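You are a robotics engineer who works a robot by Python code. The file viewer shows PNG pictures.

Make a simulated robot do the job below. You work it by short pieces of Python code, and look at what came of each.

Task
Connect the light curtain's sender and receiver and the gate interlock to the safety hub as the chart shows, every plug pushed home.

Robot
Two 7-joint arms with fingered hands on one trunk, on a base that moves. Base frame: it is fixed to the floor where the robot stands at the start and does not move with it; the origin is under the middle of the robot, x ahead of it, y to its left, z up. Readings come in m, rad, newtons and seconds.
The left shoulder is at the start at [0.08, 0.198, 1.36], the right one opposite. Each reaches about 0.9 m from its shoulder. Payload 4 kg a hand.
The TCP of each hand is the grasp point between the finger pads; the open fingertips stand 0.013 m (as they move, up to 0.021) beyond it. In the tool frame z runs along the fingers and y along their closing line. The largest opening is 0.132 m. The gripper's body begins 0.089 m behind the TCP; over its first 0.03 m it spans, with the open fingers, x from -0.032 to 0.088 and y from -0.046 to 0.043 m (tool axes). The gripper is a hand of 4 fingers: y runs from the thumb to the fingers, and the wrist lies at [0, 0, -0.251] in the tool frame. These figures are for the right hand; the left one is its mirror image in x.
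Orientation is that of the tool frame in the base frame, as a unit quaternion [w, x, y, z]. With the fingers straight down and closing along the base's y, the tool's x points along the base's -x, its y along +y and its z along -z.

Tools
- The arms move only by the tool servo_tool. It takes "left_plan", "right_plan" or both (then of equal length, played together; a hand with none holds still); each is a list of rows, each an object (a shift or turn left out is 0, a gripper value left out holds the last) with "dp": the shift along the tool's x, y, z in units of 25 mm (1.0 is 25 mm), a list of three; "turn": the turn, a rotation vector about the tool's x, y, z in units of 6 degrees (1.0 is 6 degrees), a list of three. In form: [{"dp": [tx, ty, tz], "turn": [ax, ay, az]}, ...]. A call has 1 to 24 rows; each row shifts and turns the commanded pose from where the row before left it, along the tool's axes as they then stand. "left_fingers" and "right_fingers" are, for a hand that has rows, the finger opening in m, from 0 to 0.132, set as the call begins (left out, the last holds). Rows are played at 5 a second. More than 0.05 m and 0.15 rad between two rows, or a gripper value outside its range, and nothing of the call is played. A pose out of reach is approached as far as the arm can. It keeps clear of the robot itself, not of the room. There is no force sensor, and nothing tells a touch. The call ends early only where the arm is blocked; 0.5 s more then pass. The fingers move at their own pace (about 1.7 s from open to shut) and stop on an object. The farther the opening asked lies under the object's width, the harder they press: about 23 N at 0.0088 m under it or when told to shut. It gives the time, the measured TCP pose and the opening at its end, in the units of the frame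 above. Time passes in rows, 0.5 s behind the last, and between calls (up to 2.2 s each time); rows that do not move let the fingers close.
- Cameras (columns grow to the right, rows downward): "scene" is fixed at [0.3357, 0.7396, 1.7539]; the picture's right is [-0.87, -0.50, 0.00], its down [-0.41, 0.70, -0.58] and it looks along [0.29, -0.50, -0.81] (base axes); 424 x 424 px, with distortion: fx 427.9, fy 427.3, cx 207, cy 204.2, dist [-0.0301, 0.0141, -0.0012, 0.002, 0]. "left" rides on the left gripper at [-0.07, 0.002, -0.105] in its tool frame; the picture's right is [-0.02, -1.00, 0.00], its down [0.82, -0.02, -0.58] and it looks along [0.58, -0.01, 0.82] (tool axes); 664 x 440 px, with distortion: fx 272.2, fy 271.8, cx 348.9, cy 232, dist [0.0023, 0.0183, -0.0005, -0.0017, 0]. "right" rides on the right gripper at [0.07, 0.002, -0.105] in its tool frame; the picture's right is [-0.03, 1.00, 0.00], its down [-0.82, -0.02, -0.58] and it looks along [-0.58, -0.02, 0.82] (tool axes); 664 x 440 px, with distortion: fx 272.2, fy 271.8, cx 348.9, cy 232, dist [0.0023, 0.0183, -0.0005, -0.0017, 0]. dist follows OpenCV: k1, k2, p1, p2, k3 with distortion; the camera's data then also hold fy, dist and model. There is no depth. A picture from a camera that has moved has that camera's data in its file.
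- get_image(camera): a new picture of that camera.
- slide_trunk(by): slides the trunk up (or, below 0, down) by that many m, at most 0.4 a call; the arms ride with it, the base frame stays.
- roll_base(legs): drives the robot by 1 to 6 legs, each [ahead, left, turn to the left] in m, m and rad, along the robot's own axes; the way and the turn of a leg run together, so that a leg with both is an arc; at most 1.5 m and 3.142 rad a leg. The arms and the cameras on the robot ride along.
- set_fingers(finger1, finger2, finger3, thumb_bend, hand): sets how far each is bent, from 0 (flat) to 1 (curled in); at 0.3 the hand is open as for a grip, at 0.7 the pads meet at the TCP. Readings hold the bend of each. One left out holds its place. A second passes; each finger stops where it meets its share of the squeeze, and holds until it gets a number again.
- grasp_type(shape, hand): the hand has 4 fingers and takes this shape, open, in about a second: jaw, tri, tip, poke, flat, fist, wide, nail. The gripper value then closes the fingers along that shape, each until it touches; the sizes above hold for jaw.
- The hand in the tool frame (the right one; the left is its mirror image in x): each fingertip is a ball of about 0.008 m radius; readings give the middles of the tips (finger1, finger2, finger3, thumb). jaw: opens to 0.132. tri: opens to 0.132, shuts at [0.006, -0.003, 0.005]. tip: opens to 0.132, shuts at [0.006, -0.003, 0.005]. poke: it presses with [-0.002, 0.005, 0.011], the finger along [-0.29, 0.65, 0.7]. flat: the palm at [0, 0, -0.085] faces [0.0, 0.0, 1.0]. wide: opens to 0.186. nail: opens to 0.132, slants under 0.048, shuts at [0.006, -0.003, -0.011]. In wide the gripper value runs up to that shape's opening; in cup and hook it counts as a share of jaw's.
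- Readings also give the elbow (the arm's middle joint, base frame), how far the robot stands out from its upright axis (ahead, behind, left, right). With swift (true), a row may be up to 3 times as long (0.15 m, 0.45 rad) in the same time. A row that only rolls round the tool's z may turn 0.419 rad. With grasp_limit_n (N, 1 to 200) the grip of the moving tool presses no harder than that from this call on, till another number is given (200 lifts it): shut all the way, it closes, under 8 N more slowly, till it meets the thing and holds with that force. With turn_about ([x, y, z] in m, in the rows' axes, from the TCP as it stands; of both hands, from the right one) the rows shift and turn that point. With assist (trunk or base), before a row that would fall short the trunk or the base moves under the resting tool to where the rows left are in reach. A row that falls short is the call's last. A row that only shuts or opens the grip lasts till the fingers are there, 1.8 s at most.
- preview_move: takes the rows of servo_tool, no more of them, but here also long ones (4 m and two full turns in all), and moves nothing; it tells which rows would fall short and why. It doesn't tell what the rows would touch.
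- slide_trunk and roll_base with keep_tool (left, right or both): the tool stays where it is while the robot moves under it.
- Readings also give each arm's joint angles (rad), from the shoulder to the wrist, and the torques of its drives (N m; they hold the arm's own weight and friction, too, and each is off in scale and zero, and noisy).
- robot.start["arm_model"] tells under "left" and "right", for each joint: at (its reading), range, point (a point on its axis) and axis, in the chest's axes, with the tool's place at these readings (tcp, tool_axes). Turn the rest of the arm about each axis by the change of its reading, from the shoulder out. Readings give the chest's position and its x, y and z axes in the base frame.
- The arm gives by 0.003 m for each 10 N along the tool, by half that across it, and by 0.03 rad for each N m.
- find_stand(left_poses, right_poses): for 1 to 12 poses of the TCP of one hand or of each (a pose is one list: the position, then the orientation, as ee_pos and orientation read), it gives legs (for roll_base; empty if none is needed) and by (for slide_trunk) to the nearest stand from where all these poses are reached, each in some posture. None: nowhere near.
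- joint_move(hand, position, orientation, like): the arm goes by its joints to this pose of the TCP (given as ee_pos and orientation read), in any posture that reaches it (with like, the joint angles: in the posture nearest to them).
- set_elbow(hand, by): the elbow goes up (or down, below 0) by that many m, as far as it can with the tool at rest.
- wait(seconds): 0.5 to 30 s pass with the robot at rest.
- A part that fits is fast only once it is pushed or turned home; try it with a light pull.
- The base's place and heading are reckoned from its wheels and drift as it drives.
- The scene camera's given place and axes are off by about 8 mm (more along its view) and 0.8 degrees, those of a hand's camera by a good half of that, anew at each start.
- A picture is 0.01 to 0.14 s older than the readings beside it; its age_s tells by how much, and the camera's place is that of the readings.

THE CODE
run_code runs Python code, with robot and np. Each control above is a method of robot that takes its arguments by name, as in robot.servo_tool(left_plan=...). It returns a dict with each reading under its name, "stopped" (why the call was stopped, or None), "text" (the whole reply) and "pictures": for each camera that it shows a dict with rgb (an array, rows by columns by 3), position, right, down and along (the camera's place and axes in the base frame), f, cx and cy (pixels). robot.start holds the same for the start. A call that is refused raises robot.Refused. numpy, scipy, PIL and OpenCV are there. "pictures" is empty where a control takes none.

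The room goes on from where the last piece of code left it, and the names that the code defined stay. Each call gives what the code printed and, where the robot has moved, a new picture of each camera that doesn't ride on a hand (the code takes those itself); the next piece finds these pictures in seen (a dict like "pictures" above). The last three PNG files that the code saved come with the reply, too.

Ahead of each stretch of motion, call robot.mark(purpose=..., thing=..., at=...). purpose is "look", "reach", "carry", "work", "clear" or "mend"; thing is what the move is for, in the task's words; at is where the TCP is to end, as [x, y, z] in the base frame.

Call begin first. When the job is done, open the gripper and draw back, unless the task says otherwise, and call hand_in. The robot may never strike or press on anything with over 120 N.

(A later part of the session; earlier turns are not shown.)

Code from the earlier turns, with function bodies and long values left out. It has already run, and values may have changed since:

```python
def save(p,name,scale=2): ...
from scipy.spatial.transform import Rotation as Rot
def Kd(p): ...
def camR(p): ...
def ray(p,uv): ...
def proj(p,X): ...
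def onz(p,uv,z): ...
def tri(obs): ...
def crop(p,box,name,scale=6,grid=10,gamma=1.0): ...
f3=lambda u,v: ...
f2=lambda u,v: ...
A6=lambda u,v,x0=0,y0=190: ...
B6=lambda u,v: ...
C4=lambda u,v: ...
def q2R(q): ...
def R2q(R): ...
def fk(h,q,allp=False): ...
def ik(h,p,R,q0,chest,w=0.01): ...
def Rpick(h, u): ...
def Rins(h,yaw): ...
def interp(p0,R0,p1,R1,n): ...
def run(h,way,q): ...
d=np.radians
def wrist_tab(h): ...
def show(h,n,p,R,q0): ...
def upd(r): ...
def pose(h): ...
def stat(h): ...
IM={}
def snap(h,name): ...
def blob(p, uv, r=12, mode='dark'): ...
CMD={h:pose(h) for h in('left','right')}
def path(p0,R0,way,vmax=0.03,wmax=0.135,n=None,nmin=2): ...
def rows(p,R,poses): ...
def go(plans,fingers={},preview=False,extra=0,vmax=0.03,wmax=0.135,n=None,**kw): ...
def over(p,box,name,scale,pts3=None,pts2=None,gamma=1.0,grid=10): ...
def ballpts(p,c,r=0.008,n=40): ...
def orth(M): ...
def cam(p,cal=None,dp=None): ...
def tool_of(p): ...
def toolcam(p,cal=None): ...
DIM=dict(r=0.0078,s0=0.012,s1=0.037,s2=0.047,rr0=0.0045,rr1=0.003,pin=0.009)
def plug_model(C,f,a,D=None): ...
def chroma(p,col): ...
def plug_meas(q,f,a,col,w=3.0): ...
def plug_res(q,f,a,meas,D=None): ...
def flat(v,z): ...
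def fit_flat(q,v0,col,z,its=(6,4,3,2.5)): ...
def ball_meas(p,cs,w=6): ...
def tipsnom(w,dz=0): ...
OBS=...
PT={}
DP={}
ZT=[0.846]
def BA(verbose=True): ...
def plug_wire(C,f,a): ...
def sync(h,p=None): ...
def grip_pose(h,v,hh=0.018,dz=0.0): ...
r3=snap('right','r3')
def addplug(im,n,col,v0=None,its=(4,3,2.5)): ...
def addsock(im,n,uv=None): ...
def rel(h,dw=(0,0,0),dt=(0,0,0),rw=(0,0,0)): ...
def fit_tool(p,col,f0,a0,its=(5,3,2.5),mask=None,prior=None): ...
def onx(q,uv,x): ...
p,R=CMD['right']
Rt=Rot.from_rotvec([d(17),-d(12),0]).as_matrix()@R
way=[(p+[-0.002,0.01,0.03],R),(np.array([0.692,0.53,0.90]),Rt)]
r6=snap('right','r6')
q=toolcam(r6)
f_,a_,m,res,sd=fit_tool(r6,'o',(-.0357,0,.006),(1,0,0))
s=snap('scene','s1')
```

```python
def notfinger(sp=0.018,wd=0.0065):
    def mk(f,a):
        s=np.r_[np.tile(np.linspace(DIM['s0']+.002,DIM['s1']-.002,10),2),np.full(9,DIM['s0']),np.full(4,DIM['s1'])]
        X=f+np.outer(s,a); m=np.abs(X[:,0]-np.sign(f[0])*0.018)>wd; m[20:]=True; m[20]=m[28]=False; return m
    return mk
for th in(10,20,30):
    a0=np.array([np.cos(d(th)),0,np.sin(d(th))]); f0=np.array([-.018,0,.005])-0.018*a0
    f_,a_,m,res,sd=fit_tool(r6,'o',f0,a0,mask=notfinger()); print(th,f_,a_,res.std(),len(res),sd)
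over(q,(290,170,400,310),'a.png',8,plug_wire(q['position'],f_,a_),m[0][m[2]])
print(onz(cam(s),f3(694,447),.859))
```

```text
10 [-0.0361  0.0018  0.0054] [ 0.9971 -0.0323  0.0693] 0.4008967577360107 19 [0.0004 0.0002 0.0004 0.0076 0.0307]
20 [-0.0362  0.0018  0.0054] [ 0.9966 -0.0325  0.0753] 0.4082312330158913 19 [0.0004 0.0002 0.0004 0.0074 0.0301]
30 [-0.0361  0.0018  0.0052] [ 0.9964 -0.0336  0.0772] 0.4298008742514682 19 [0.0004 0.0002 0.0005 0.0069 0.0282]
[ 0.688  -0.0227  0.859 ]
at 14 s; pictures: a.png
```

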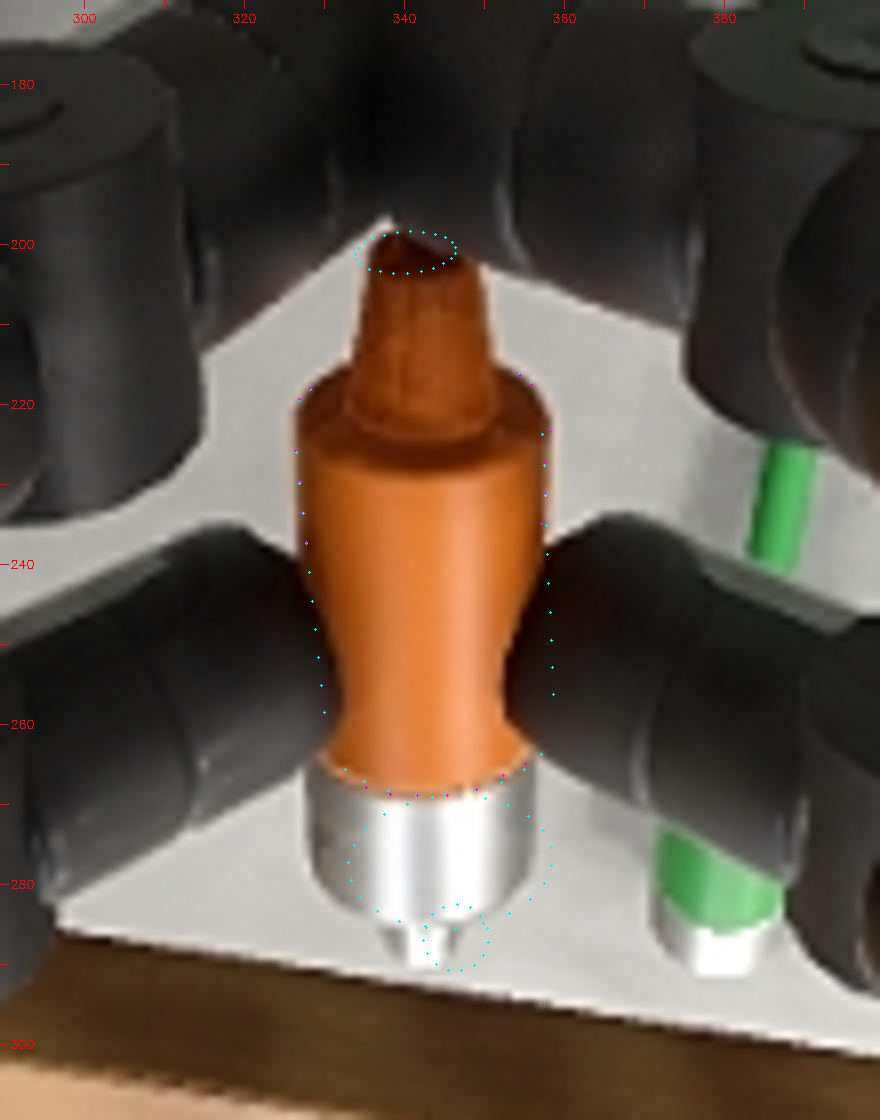

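```python
def slerp(R0,R1,s): return Rot.from_rotvec(Rot.from_matrix(R1@R0.T).as_rotvec()*s).as_matrix()@R0
p,R=CMD['right']; RE=Rins('right',d(-3))
way=[((0.695,0.42,0.965),slerp(R,RE,.35)),((0.70,0.25,1.0),slerp(R,RE,.85))]
go({'right':way+[((0.71,0.13,0.99),RE),((0.76,0.11,0.935),RE)]},preview=True)
robot.mark(purpose='carry',thing="the orange plug, to socket E of the safety hub",at=[0.761,0.111,0.927])
r=go({'right':way})
r7=snap('right','r7'); save(r7,'r.png'); s=snap('scene','s2'); save(s,'scene.png',3)
```

```text
22 rows every row is in reach
right fingertips at the last pose, as now bent (base frame): [[0.764, 0.105, 0.951], [0.764, 0.098, 0.915], [0.765, 0.121, 0.915], [0.765, 0.115, 0.951]]
right err mm [-0.1 -1.   0.6] deg [ 0.16  0.09 -0.13]
right t 18.0 p [0.6999 0.249  1.0006] z [ 0.9649 -0.1634 -0.2057] x [ 0.1618 -0.2472  0.9554] w 0.0002 
  q [-1.091, -0.499, 0.927, 1.187, 1.36, 1.511, -0.335] tau [-0.45, 6.4, 11.2, 6.85, -1.16, -0.42, -0.02] elbow [0.3134, 0.017, 1.0748] chest [0.2256, 0.1974, 1.359] 
  tips [[0.0181, 0.0042, 0.0041], [-0.0185, 0.0122, 0.0048], [-0.0177, -0.0114, 0.0052], [0.018, -0.0048, 0.0048]] [0.72, 0.68, 0.68, 0.7]
at 18 s; pictures: scene, r.png, scene.png
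```

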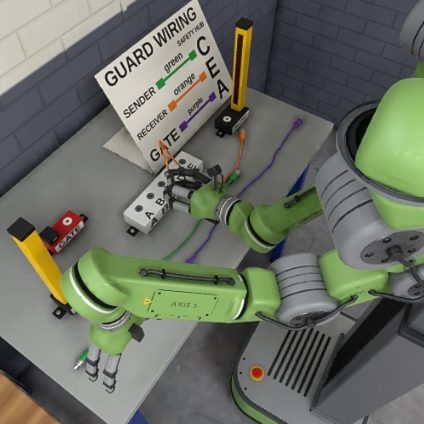

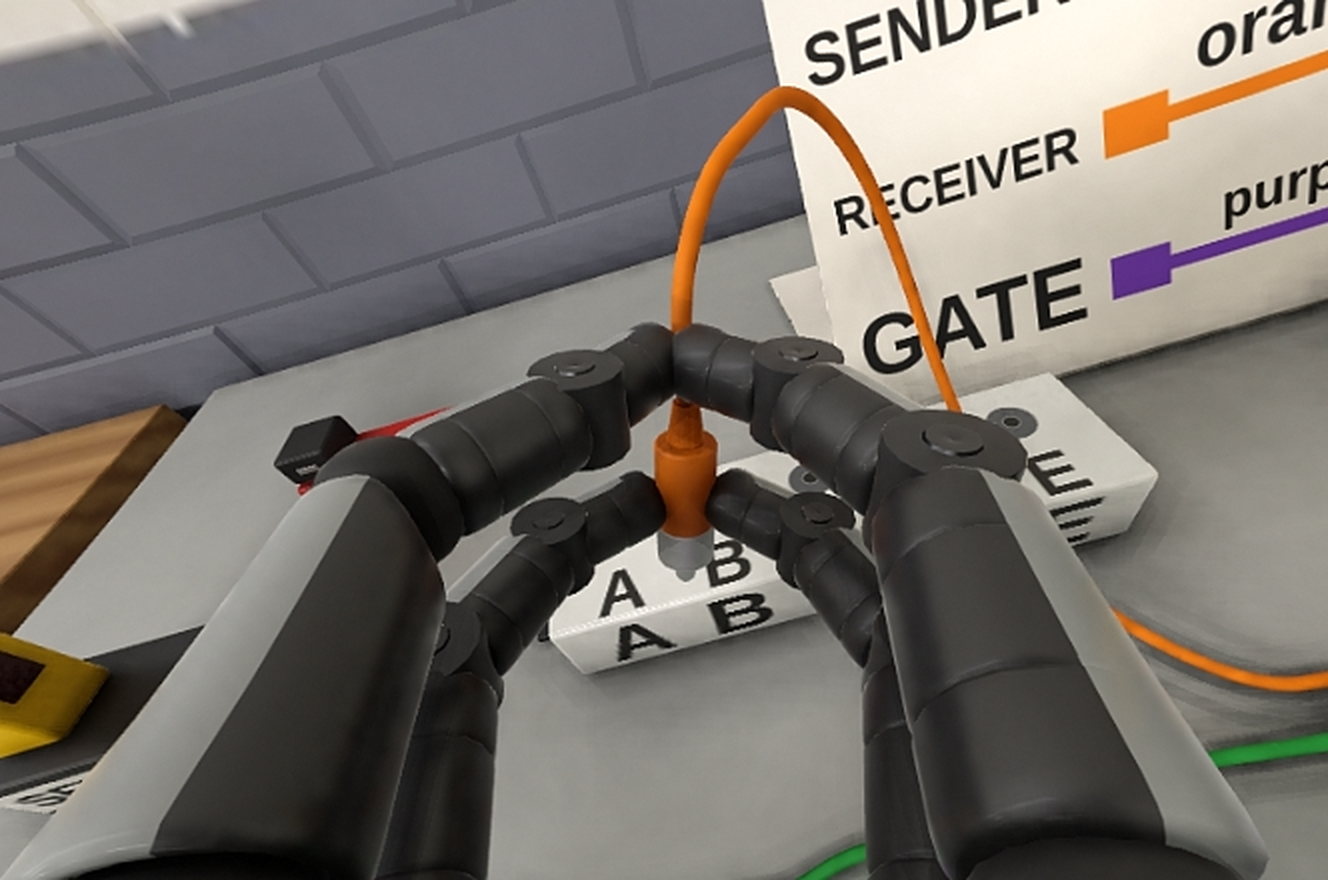

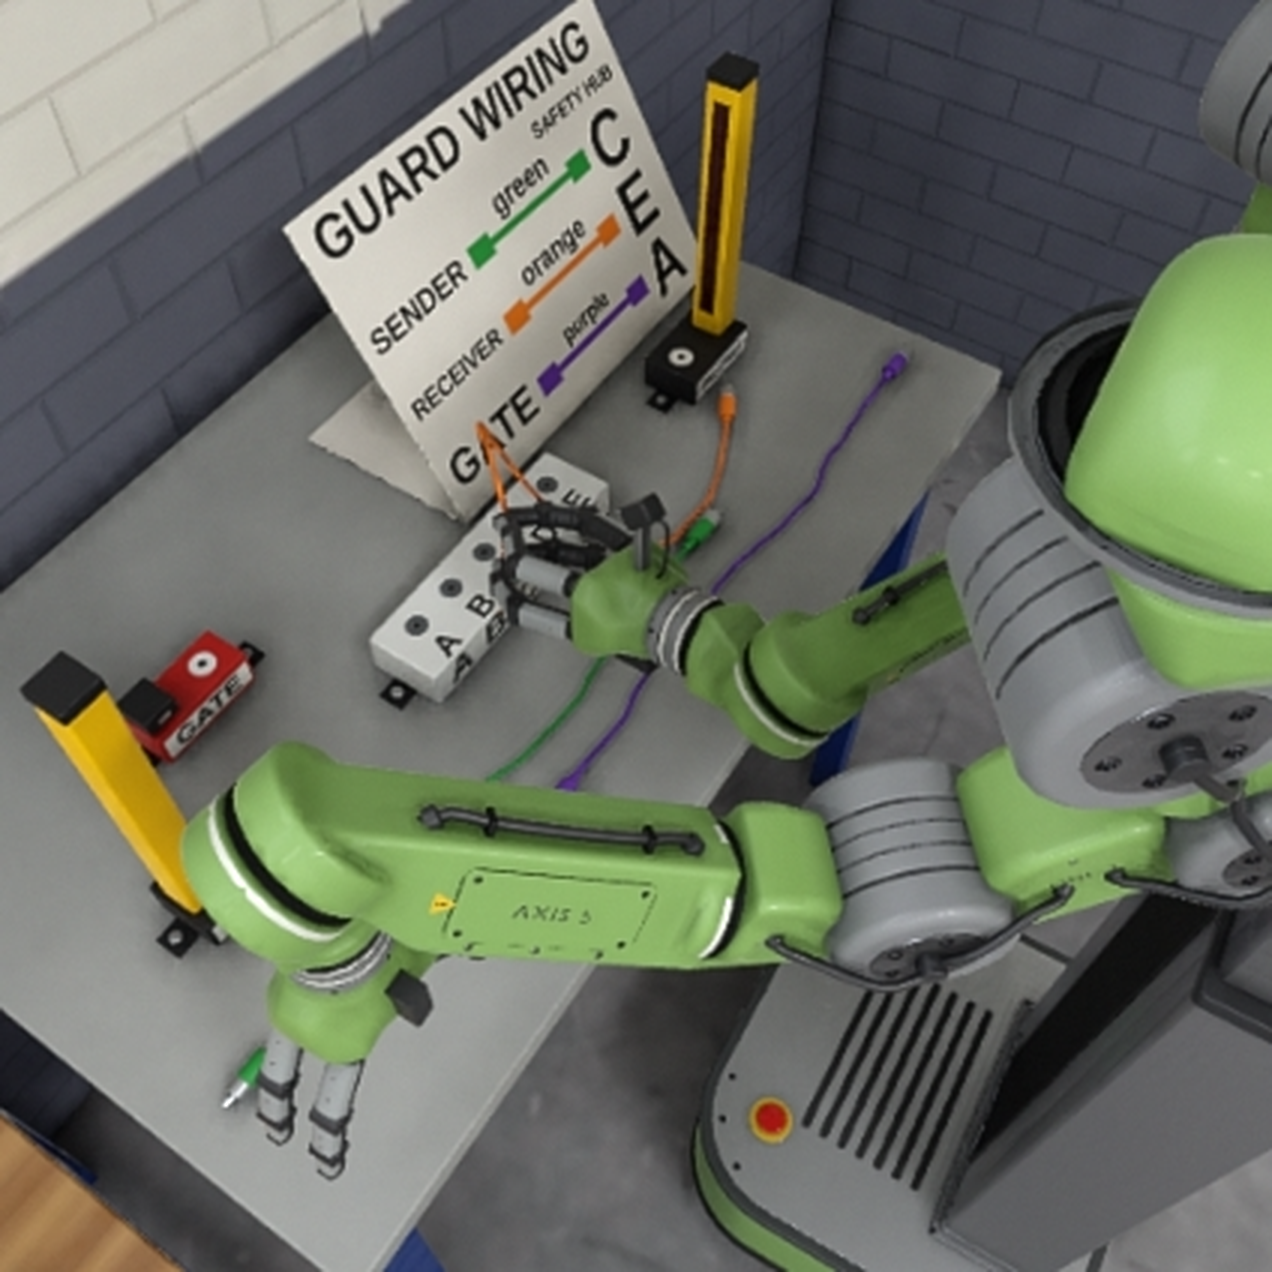

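```python
s=IM['s2']; q=cam(s)
crop(s,(195,95,275,195),'a.png',10)
zc=ZT[0]+DIM['r']
a=onz(q,f3(728,390),zc); b=onz(q,f3(727,422),zc); yaw=np.arctan2(*(a-b)[1::-1])
v,m,res=fit_flat(q,(a[0],a[1],yaw),'o',zc,(3,2,2)); print(v,np.degrees(v[2]),res.std())
for uv in[(720,470),(712,502),(680,535),(699,530)]: print(onz(q,f3(*uv),.855))
for n,uv,z in[('rb front-left bottom',B6(730,328),.852),('rb front-left top',B6(732,288),.886),('rb front-right top',B6(833,172),.886),('rb back-left top',B6(632,238),.886),('post fl',B6(778,188),.886),('post bl',B6(727,168),.886),('post fr',B6(808,162),.886),('hub fr',B6(557,490),.891),('chart bl',f3(462,520),.852),('pR',B6(1130,248),.859)]: print(n,onz(q,uv,z))
```

```text
[ 0.6948 -0.104  -1.1133] -63.787431360949405 0.1249096496857381
[ 0.6549 -0.0126  0.855 ]
[0.6431 0.0259 0.855 ]
[0.6497 0.0748 0.855 ]
[0.6378 0.0611 0.855 ]
rb front-left bottom [ 0.7173 -0.0795  0.852 ]
rb front-left top [ 0.7145 -0.0725  0.886 ]
rb front-right top [ 0.7098 -0.1693  0.886 ]
rb back-left top [ 0.7722 -0.0783  0.886 ]
post fl [ 0.7278 -0.1453  0.886 ]
post bl [ 0.7562 -0.1454  0.886 ]
post fr [ 0.7237 -0.1695  0.886 ]
hub fr [0.7193 0.083  0.891 ]
chart bl [0.8297 0.1569 0.852 ]
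pR [ 0.5692 -0.2229  0.859 ]
at 18 s; pictures: a.png
```

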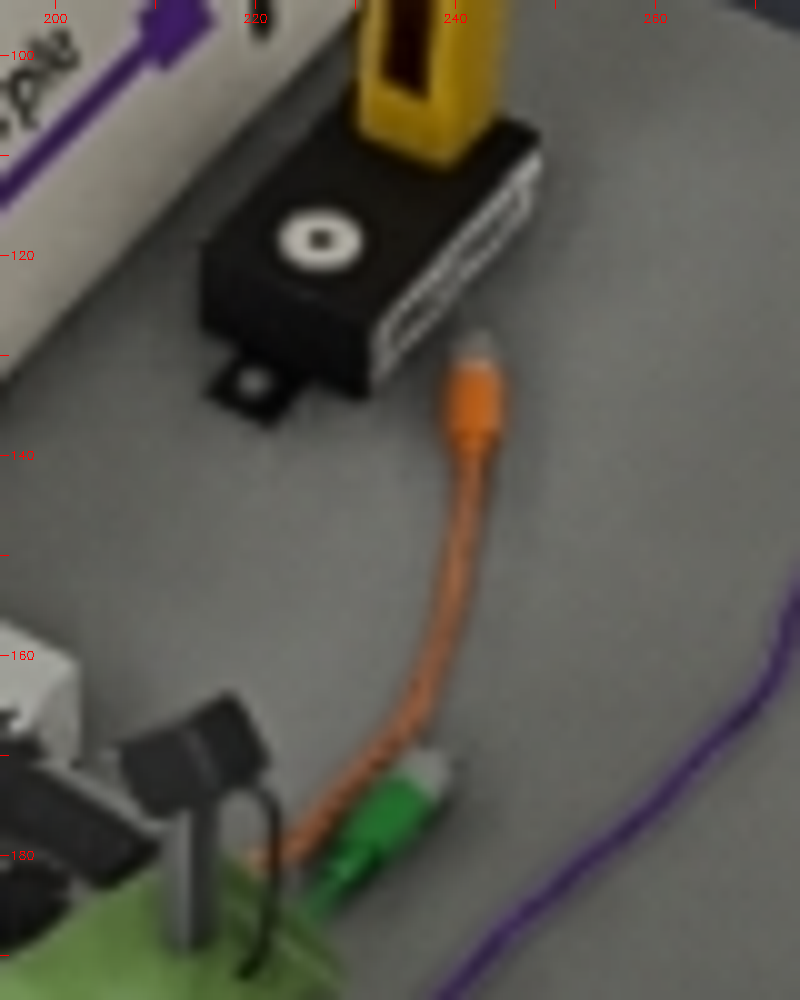

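```python
addsock('r7','E')
tip_t=np.array([-0.0447,0,0.0047])
def above(h,n,R,gap,tip): return (PT[n]+[0,0,gap]-R@tip,R)
w1=above('right','E',RE,0.04,tip_t); print(w1[0])
r=go({'right':[((0.735,0.16,1.0),RE),w1]},vmax=0.025)
r8=snap('right','r8'); save(r8,'r.png'); s=snap('scene','s3'); save(s,'scene.png',3)
```

```text
r7 E pred [503.7 211.1] got [506.83 210.59] (14.3, 24.2, 104, 0.033)
[0.7618 0.1108 0.9759]
right err mm [-0.4 -1.  -0.5] deg [-0.16  0.17  0.08]
right t 20.4 p [0.7614 0.1098 0.9754] z [ 0.9987 -0.0509 -0.0028] x [0.0029 0.0028 1.    ] w 0.0002 
  q [-0.543, -0.663, 0.737, 1.328, 1.141, 0.71, 0.115] tau [-0.61, 3.4, 9.34, 6.56, -0.51, 0.22, 0.0] elbow [0.2561, -0.0273, 1.0619] chest [0.2255, 0.1972, 1.359] 
  tips [[0.0181, 0.0042, 0.0041], [-0.0185, 0.0122, 0.0048], [-0.0177, -0.0114, 0.0052], [0.018, -0.0048, 0.0048]] [0.72, 0.68, 0.69, 0.7]
at 21 s; pictures: scene, r.png, scene.png
```

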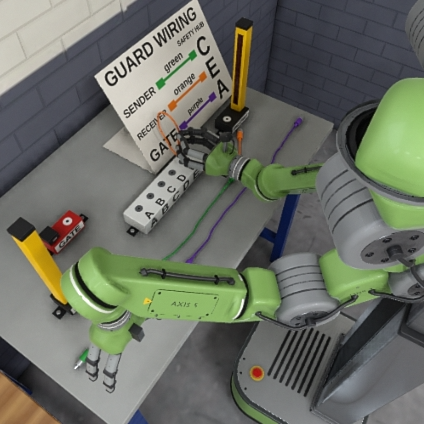

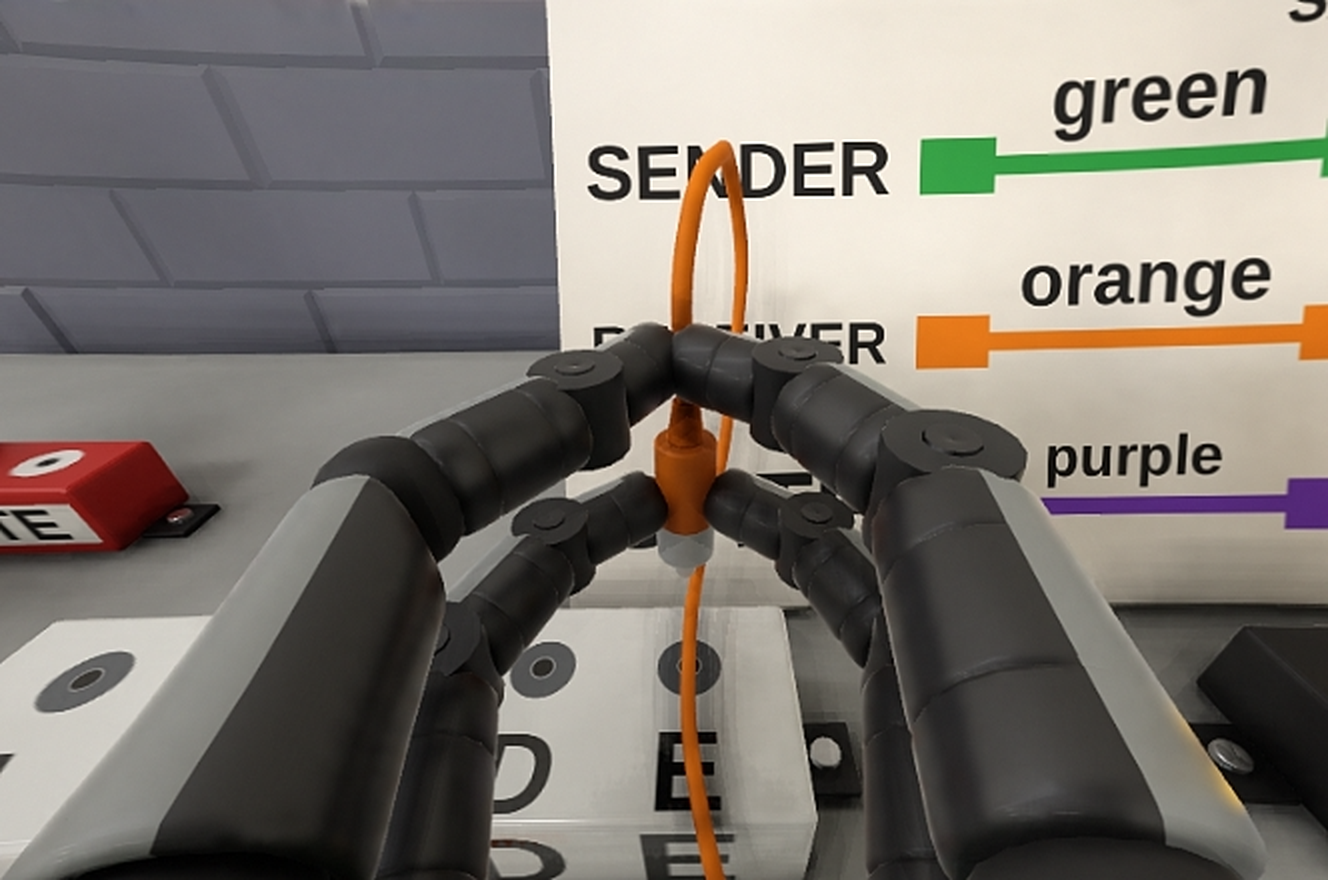

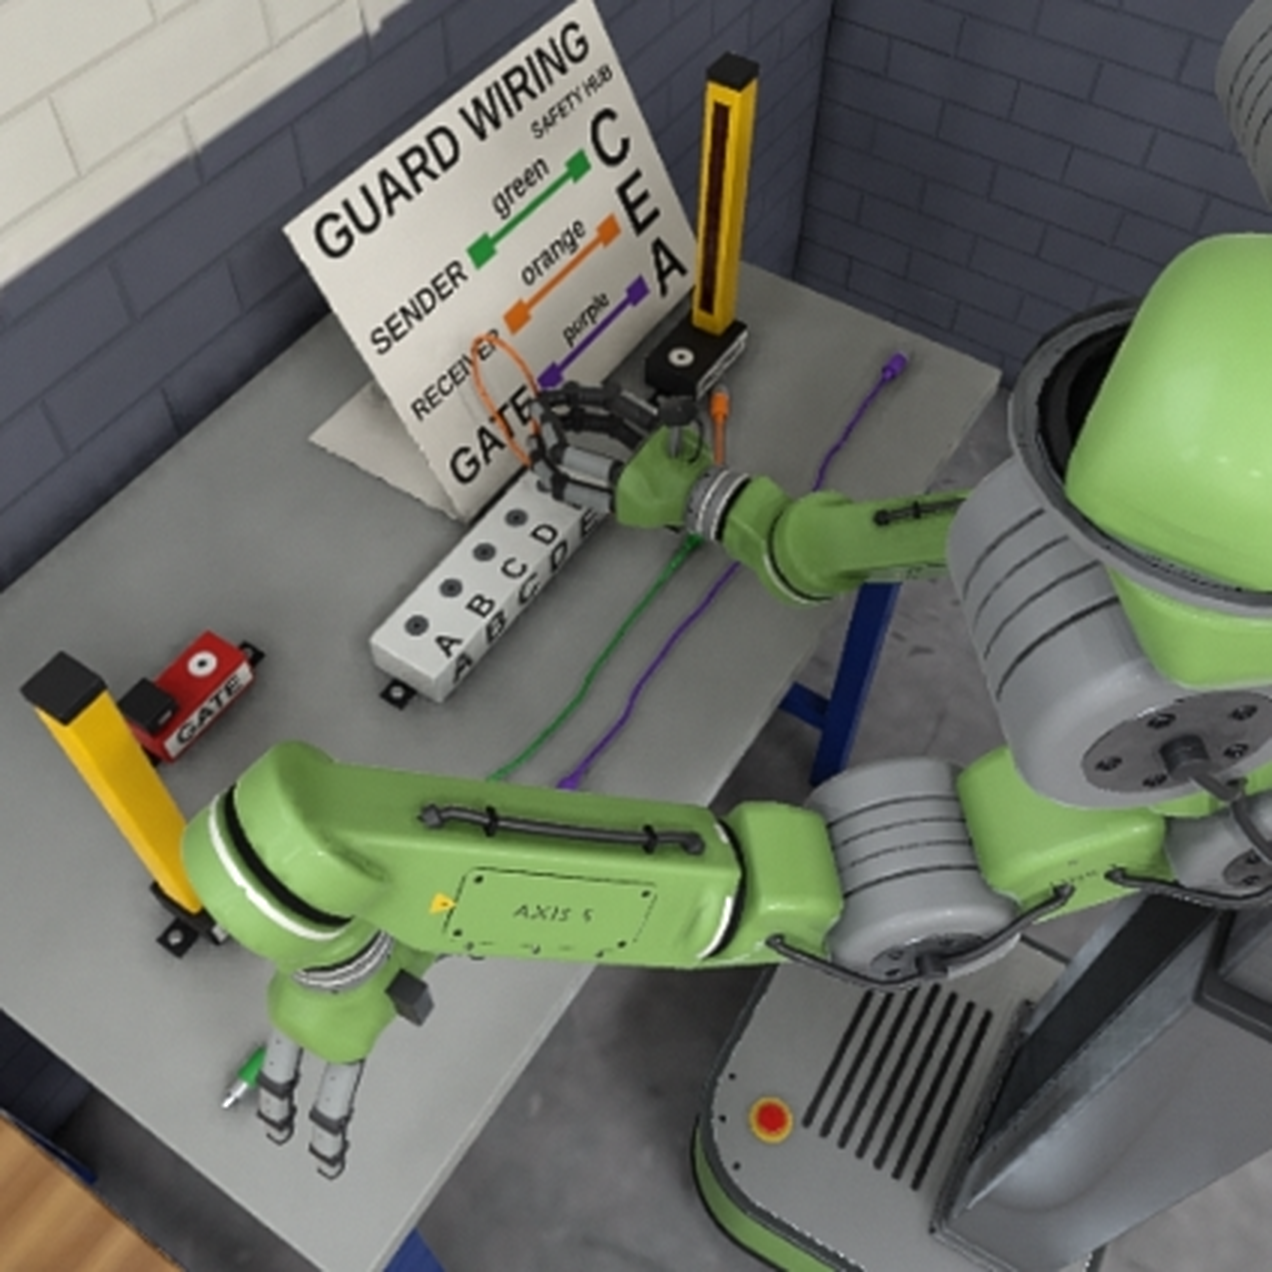

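```python
q=cam(IM['s3']); qr=cam(r8)
def ony(q,uv,y):
    o,v=ray(q,uv); return o+v*(y-o[1])/v[1]
for uv in[(535,378),(510,345),(487,338),(476,370),(500,425),(530,465)]:
    X=ony(q,f3(*uv),0.10); print(uv,X,proj(qr,X)*2)
for uv in[(697,580),(688,660),(695,780),(713,875)]: print(uv,[onz(qr,f2(*uv),z) for z in(0.893,0.92)])
for n in'DB': addsock('r8',n)
addsock('r8','gate')
crop(IM['s3'],(150,100,260,200),'a.png',10,gamma=0.7)
crop(r8,(290,170,400,360),'b.png',6)
```

```text
(535, 378) [0.7787 0.1    1.0055] [712.7679 281.6212]
(510, 345) [0.8012 0.1    1.0311] [703.7901 132.0593]
(487, 338) [0.8238 0.1    1.0282] [697.6086 138.6187]
(476, 370) [0.839  0.1    0.9855] [697.1209 288.9035]
(500, 425) [0.8194 0.1    0.9293] [703.3322 465.2158]
(530, 465) [0.7904 0.1    0.8935] [710.2376 596.9621]
(697, 580) [array([0.7993, 0.1043, 0.893 ]), array([0.7741, 0.1053, 0.92  ])]
(688, 660) [array([0.7662, 0.109 , 0.893 ]), array([0.7471, 0.1092, 0.92  ])]
(695, 780) [array([0.7306, 0.1088, 0.893 ]), array([0.718, 0.109, 0.92 ])]
(713, 875) [array([0.7101, 0.1059, 0.893 ]), array([0.7013, 0.1066, 0.92  ])]
r8 D pred [268.4 332.4] got [271.2  334.54] (25.6, 34.7, 59, 0.005)
r8 B pred [119.7 335.5] got [117.04 335.29] (21.1, 38.2, 21, 0.096)
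r8 gate pred [ 21.  230.3] got [ 21.92 231.52] (9.1, 34.7, 75, 0.023)
at 21 s; pictures: a.png, b.png
```

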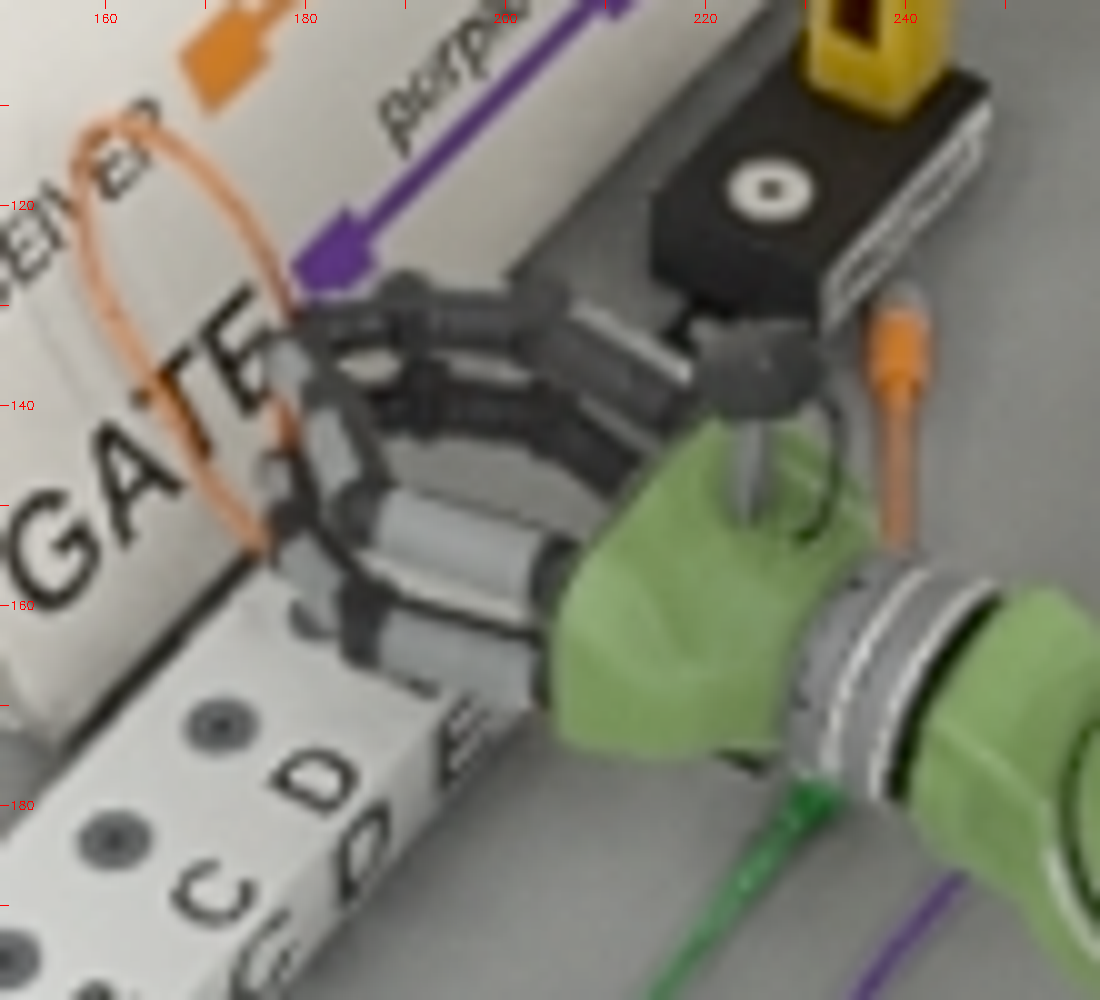

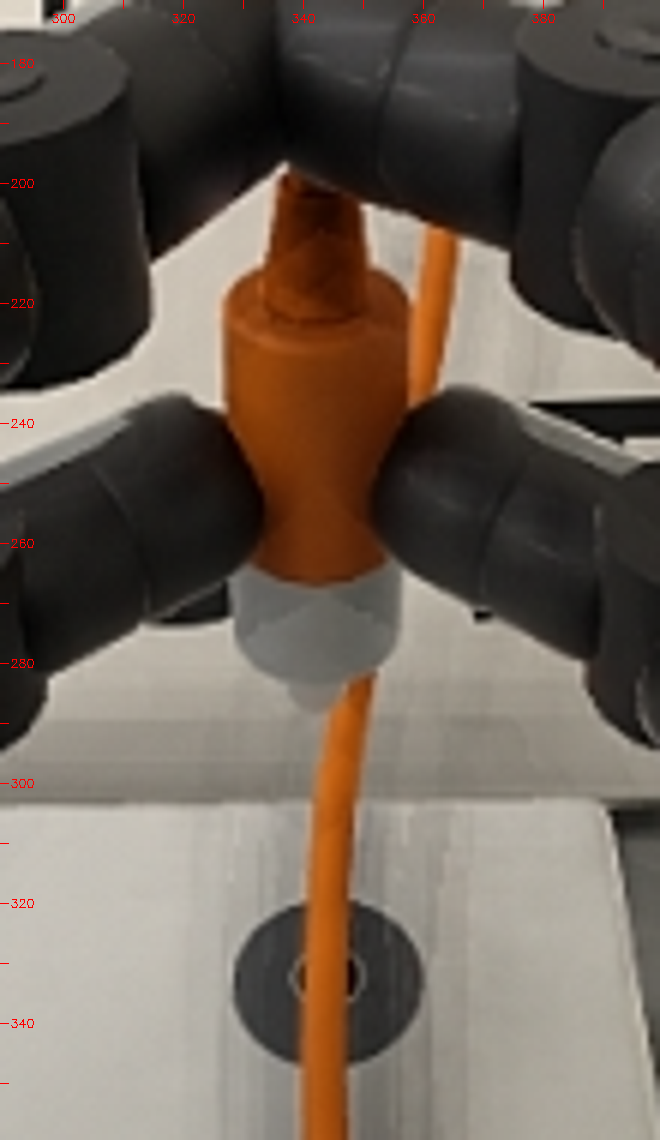

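```python
OBS=[o for o in OBS if not(o[0]=='r8' and o[1] in('B','gate')) and not(o[0]=='r7')]
c,i=blob(r8,f2(86,682),30); print(c,i,proj(cam(r8),PT['B']),proj(cam(r8),PT['A']))
robot.mark(purpose='mend',thing="the orange cord, off socket E",at=[0.755,0.04,0.975])
RE2=Rins('right',d(-12))
r=go({'right':[((0.755,0.04,0.975),RE2)]},vmax=0.02)
r9=snap('right','r9'); save(r9,'r.png'); s=snap('scene','s4'); crop(s,(140,85,290,215),'a.png',8,gamma=0.8)
```

```text
[ 42.2536 340.6373] (19.2, 55.2, 62, 0.008) [119.6904 335.4588] [ 39.7442 338.5002]
right err mm [ 0.9 -2.5 -3.1] deg [0.11 0.23 0.55]
right t 22.3 p [0.7559 0.0375 0.9719] z [ 0.9801 -0.1984 -0.0044] x [ 0.0041 -0.0018  1.    ] w 0.0002 
  q [-0.419, -0.709, 0.733, 1.363, 1.129, 0.744, 0.117] tau [-0.39, 3.1, 8.71, 6.82, -0.68, 0.23, 0.03] elbow [0.2373, -0.0292, 1.0643] chest [0.2256, 0.1971, 1.359] 
  tips [[0.0181, 0.0042, 0.0041], [-0.0185, 0.0122, 0.0048], [-0.0177, -0.0114, 0.0052], [0.018, -0.0048, 0.0048]] [0.72, 0.68, 0.69, 0.7]
at 23 s; pictures: scene, r.png, a.png
```

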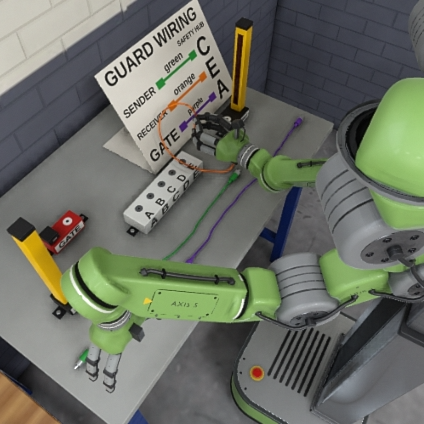

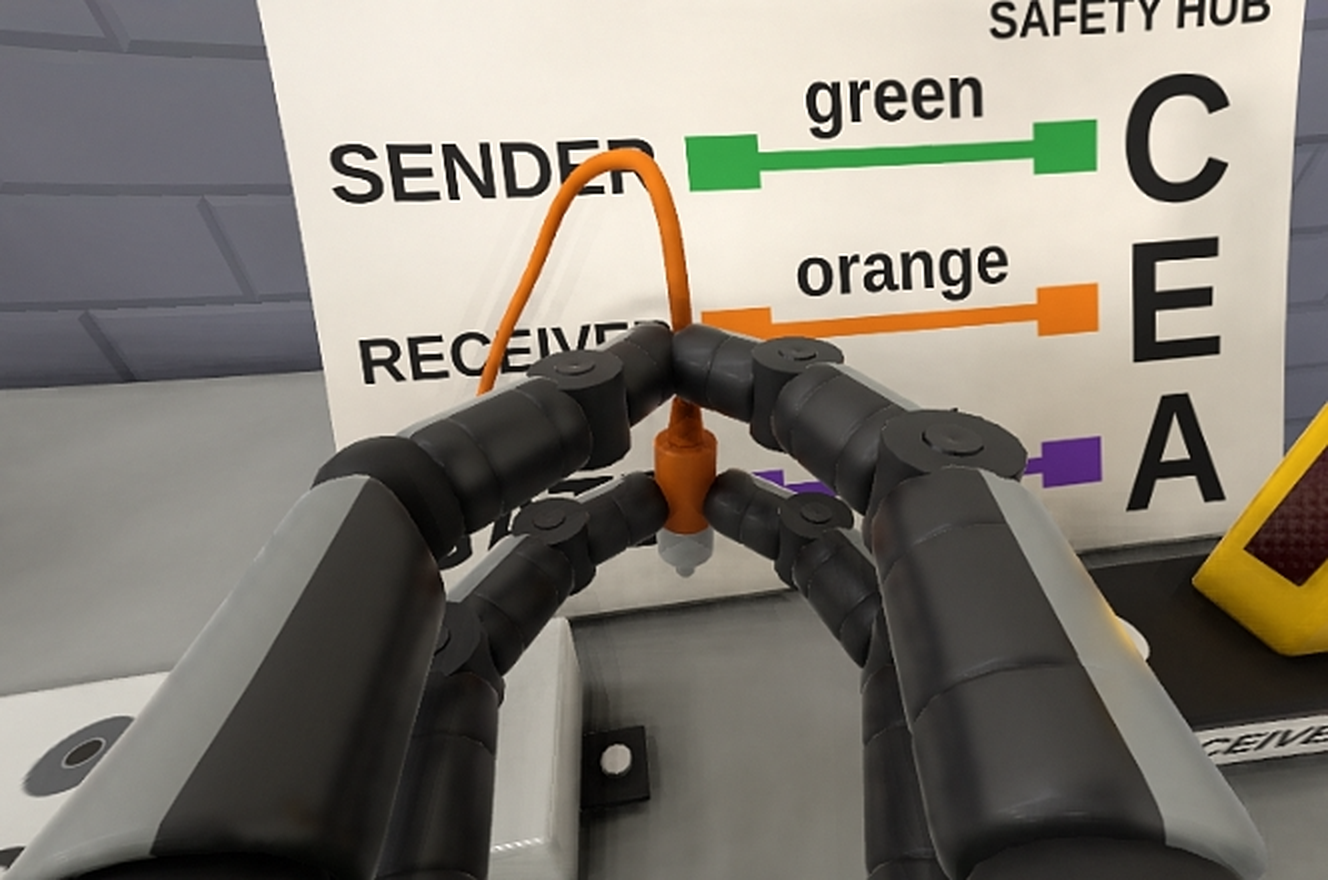

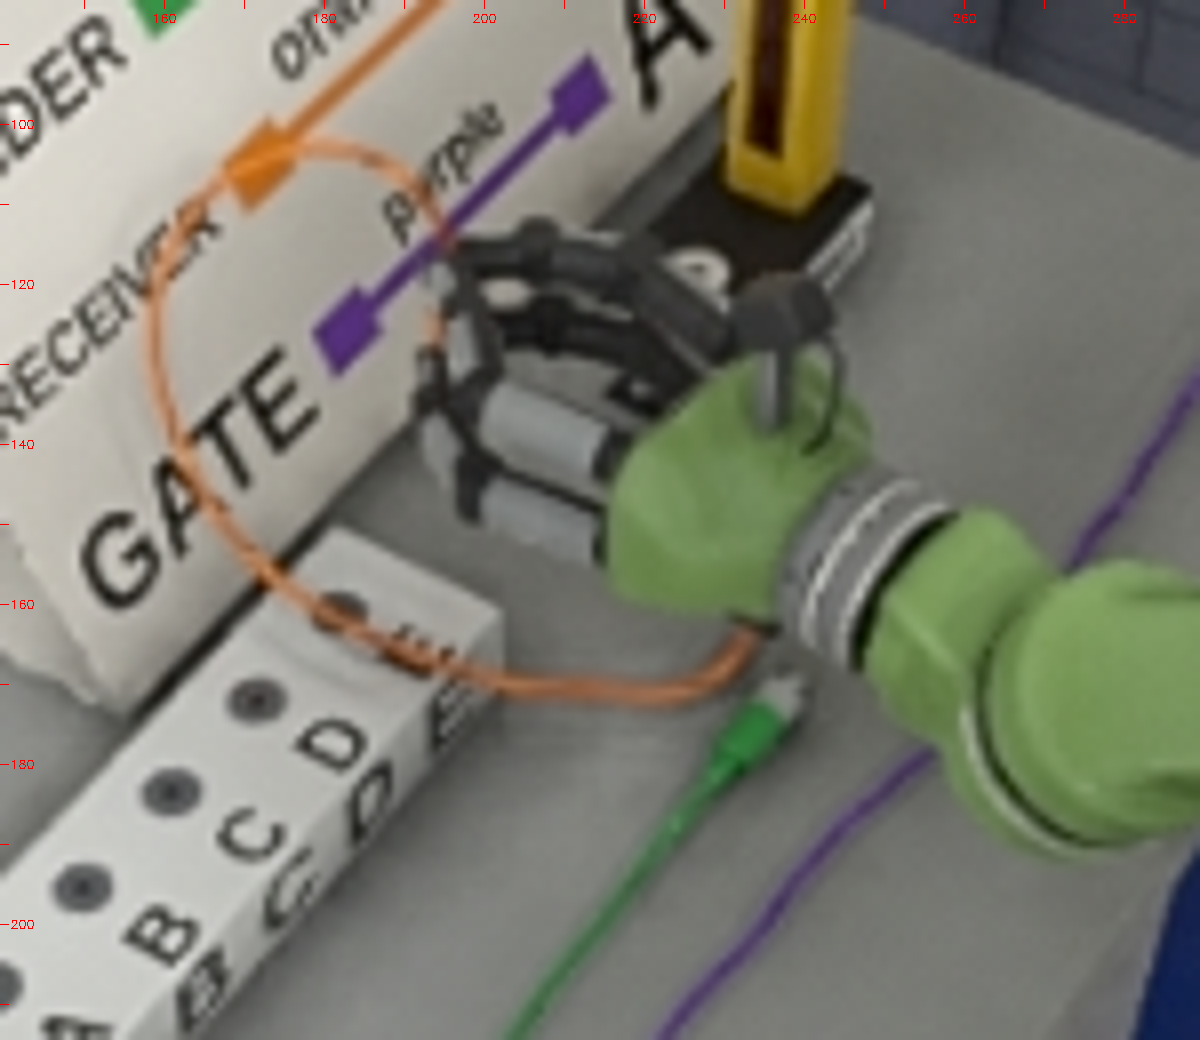

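```python
OBS.append(('r8','A',c)); addsock('r9','D')
tip_t=np.array([-0.0445,0,0.006])
w1=above('right','E',RE,0.011,tip_t); print(w1[0])
robot.mark(purpose='carry',thing="the orange plug, to socket E of the safety hub",at=[0.761,0.111,0.927])
r=go({'right':[((0.757,0.055,0.948),slerp(RE2,RE,.5)),(w1[0]+[0,-0.008,0],RE)]},vmax=0.015)
r10=snap('right','r10'); save(r10,'r.png'); s=snap('scene','s5'); crop(s,(130,85,280,215),'a.png',8,gamma=0.8)
```

```text
r9 D pred [136.2 359.9] got [134.24 358.71] (34.3, 40.2, 134, 0.109)
[0.7605 0.1108 0.9467]
right err mm [ 0.3  0.4 -1.3] deg [ 0.08 -0.    0.33]
right t 24.9 p [0.7608 0.1032 0.9454] z [ 0.9989 -0.0467 -0.    ] x [-0.     -0.0014  1.    ] w 0.0002 
  q [-0.517, -0.597, 0.639, 1.285, 1.023, 0.703, 0.257] tau [0.1, 3.43, 8.78, 6.93, -0.64, 0.17, 0.08] elbow [0.2581, -0.0265, 1.0546] chest [0.2257, 0.1973, 1.359] 
  tips [[0.0181, 0.0042, 0.0041], [-0.0185, 0.0122, 0.0048], [-0.0182, -0.0108, 0.0048], [0.0177, -0.0069, 0.0053]] [0.72, 0.68, 0.68, 0.7]
at 26 s; pictures: scene, r.png, a.png
```

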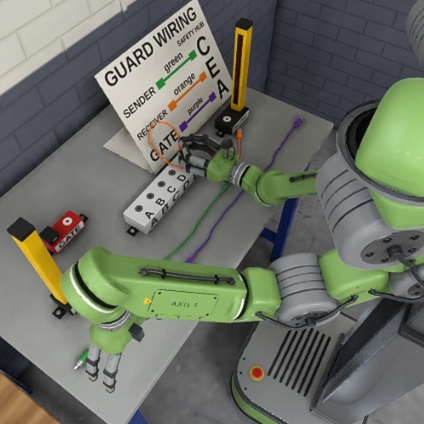

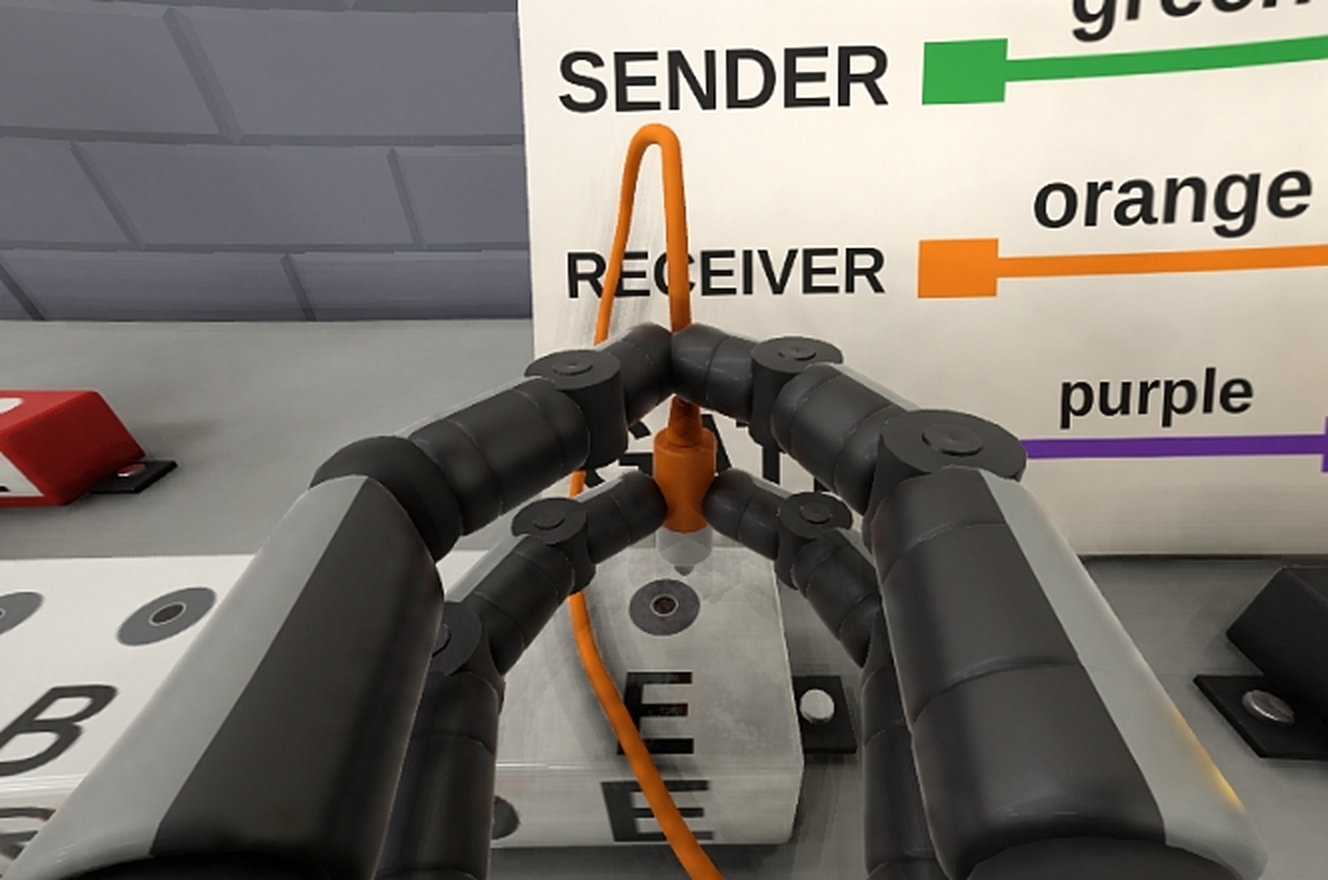

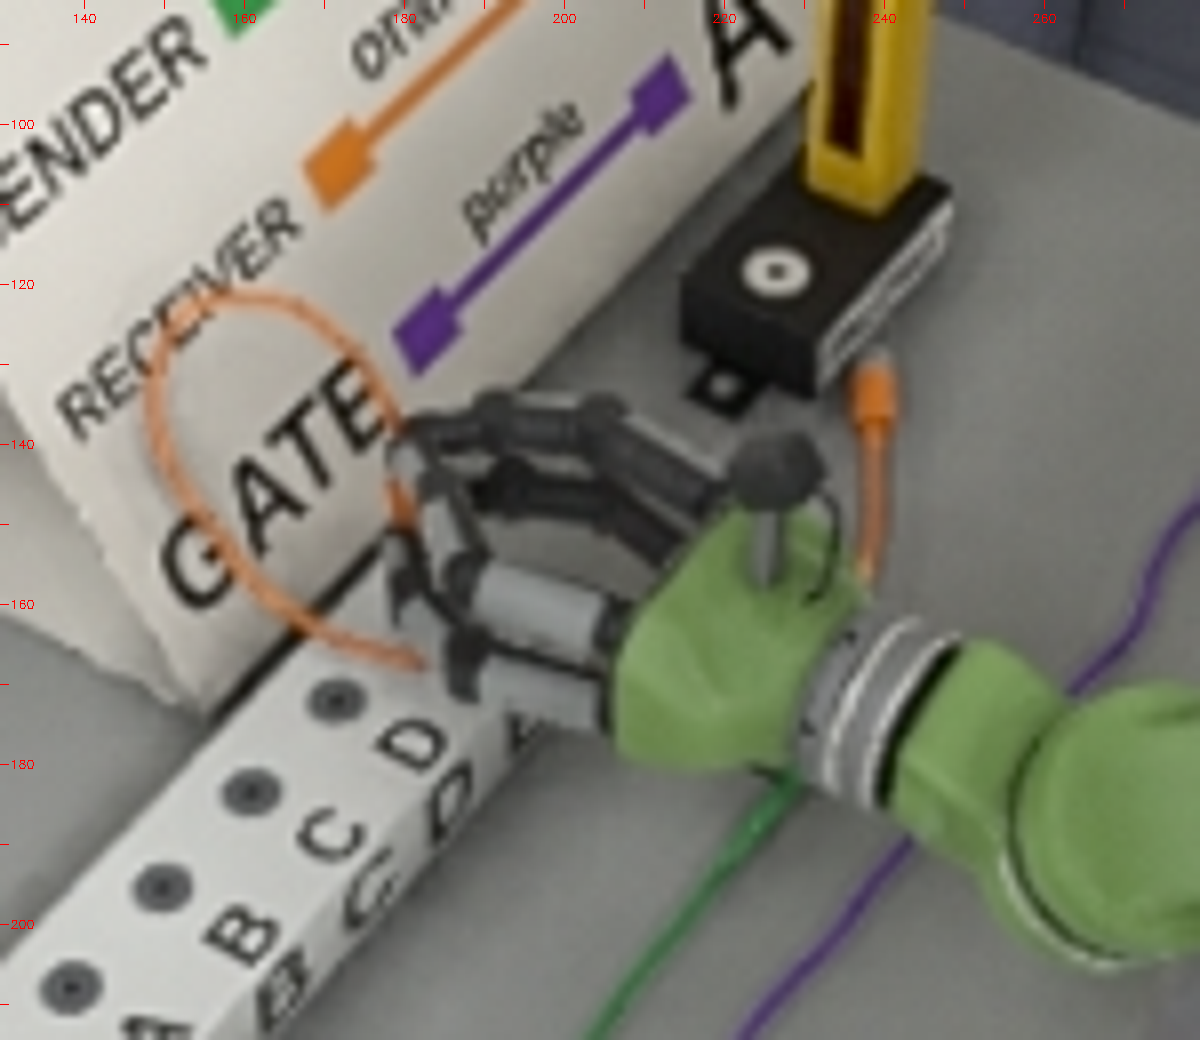

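```python
OBS=[o for o in OBS if o[0]!='r9']
addsock('r10','E',f2(664,607)); addsock('r10','C',f2(167,616)); addsock('r9','C',f2(85,753))
BA(False); print({k:DP[k] for k in('r8','r9','r10')})
def in_tool(name,X):
    p=IM[name]; tp,tR=tool_of(p); dp=DP.get(name,np.zeros(6))
    c=cam(p,dp=dp); t=toolcam(p); return t['position']+camR(t)@(camR(c).T@(X-c['position']))
print('E in tool',in_tool('r10',PT['E']))
q=toolcam(r10)
def inhand(p,col,f0,a0=(1,0,0)):
    sg=np.sign(f0[0]); T=np.array(p['tips']); ymid=(T[1,1]+T[2,1])/2
    pr=lambda f,a:[((f+a*((sg*0.018-f[0])/a[0]))[1]-ymid)/0.0004]
    return fit_tool(p,col,f0,a0,mask=notfinger(wd=0.008),prior=pr)
f_,a_,m,res,sd=inhand(r10,'o',(-.0355,0,.006)); print(f_,a_,res.round(1),sd)
over(q,(305,190,385,325),'a.png',9,plug_wire(q['position'],f_,a_),m[0][m[2]],gamma=0.7)
crop(r10,(305,190,385,325),'b.png',9,gamma=0.7)
```

```text
r10 E pred [328.7 300.5] got [331.66 303.27] (28.2, 35.4, 81, 0.003)
r10 C pred [165.5 302.5] got [ 83.14 307.63] (20.4, 51.0, 64, 0.009)
r9 C pred [ 37.3 376.7] got [ 32.34 382.08] (22.3, 44.5, 52, 0.02)

cal {'right': array([ 0.0017, -0.0002,  0.0078,  0.0041,  0.0159,  0.0038]), 'left': array([-0., -0., -0.,  0.,  0.,  0.]), 'scene': array([0.    , 0.0007, 0.0098, 0.0022, 0.011 , 0.002 ])} 
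sd {'right': array([0.0004, 0.0005, 0.0004, 0.0032, 0.0026, 0.0021]), 'left': array([0.005, 0.005, 0.01 , 0.008, 0.008, 0.008]), 'scene': array([0.0057, 0.0059, 0.0047, 0.0053, 0.0054, 0.0038])} 
zt 0.8529700930202472 0.0010111319911593384 0.007208796095758337 0.03362883999047694
A [0.7745 0.2924 0.8938] [0.0008 0.0007 0.001 ]
B [0.7714 0.247  0.8938] [0.0008 0.0006 0.001 ]
C [0.7684 0.2016 0.8938] [0.0008 0.0005 0.001 ]
D [0.7655 0.156  0.8939] [0.0009 0.0005 0.001 ]
E [0.7627 0.1103 0.8939] [0.0009 0.0005 0.001 ]
gate [0.9014 0.4092 0.8924] [0.0016 0.0012 0.0013]
gatescrew [0.8933 0.3685 0.8638] [0.005  0.0019 0.0042]
hubscrew [0.7683 0.3381 0.8597] [0.0015 0.0008 0.0031]
recv [ 0.7399 -0.0974  0.8877] [0.0017 0.0016 0.001 ]
sender [0.779  0.5006 0.8876] [0.0008 0.0014 0.001 ]
gL [0.6775 0.6557 1.4973] [0.0022 0.0021 0.0794]
oL [0.7111 0.4288 1.5223] [0.0006 0.0009 0.0104]
pL [0.6048 0.3732 1.5099] [0.0006 0.0007 0.0083]
{'r8': array([-0.0012,  0.0012,  0.0013,  0.0023,  0.0001,  0.0029]), 'r9': array([-0.0002,  0.0005,  0.0004,  0.0008, -0.    ,  0.0006]), 'r10': array([ 0.0038, -0.0006, -0.0037, -0.001 , -0.0004, -0.0053])}
E in tool [-0.0474 -0.0088 -0.0029]
[-0.0346  0.0015  0.009 ] [ 0.9954 -0.0316 -0.09  ] [ 0.2  0.1 -0.2 -0.5 -0.4 -0.2  0.1  0.4 -0.7 -0.3 -0.1  0.3  0.4  0.3
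 -0.1  0.1  0.2 -0.1] [0.0005 0.0002 0.0004 0.0068 0.0196]
at 26 s; pictures: a.png, b.png
```

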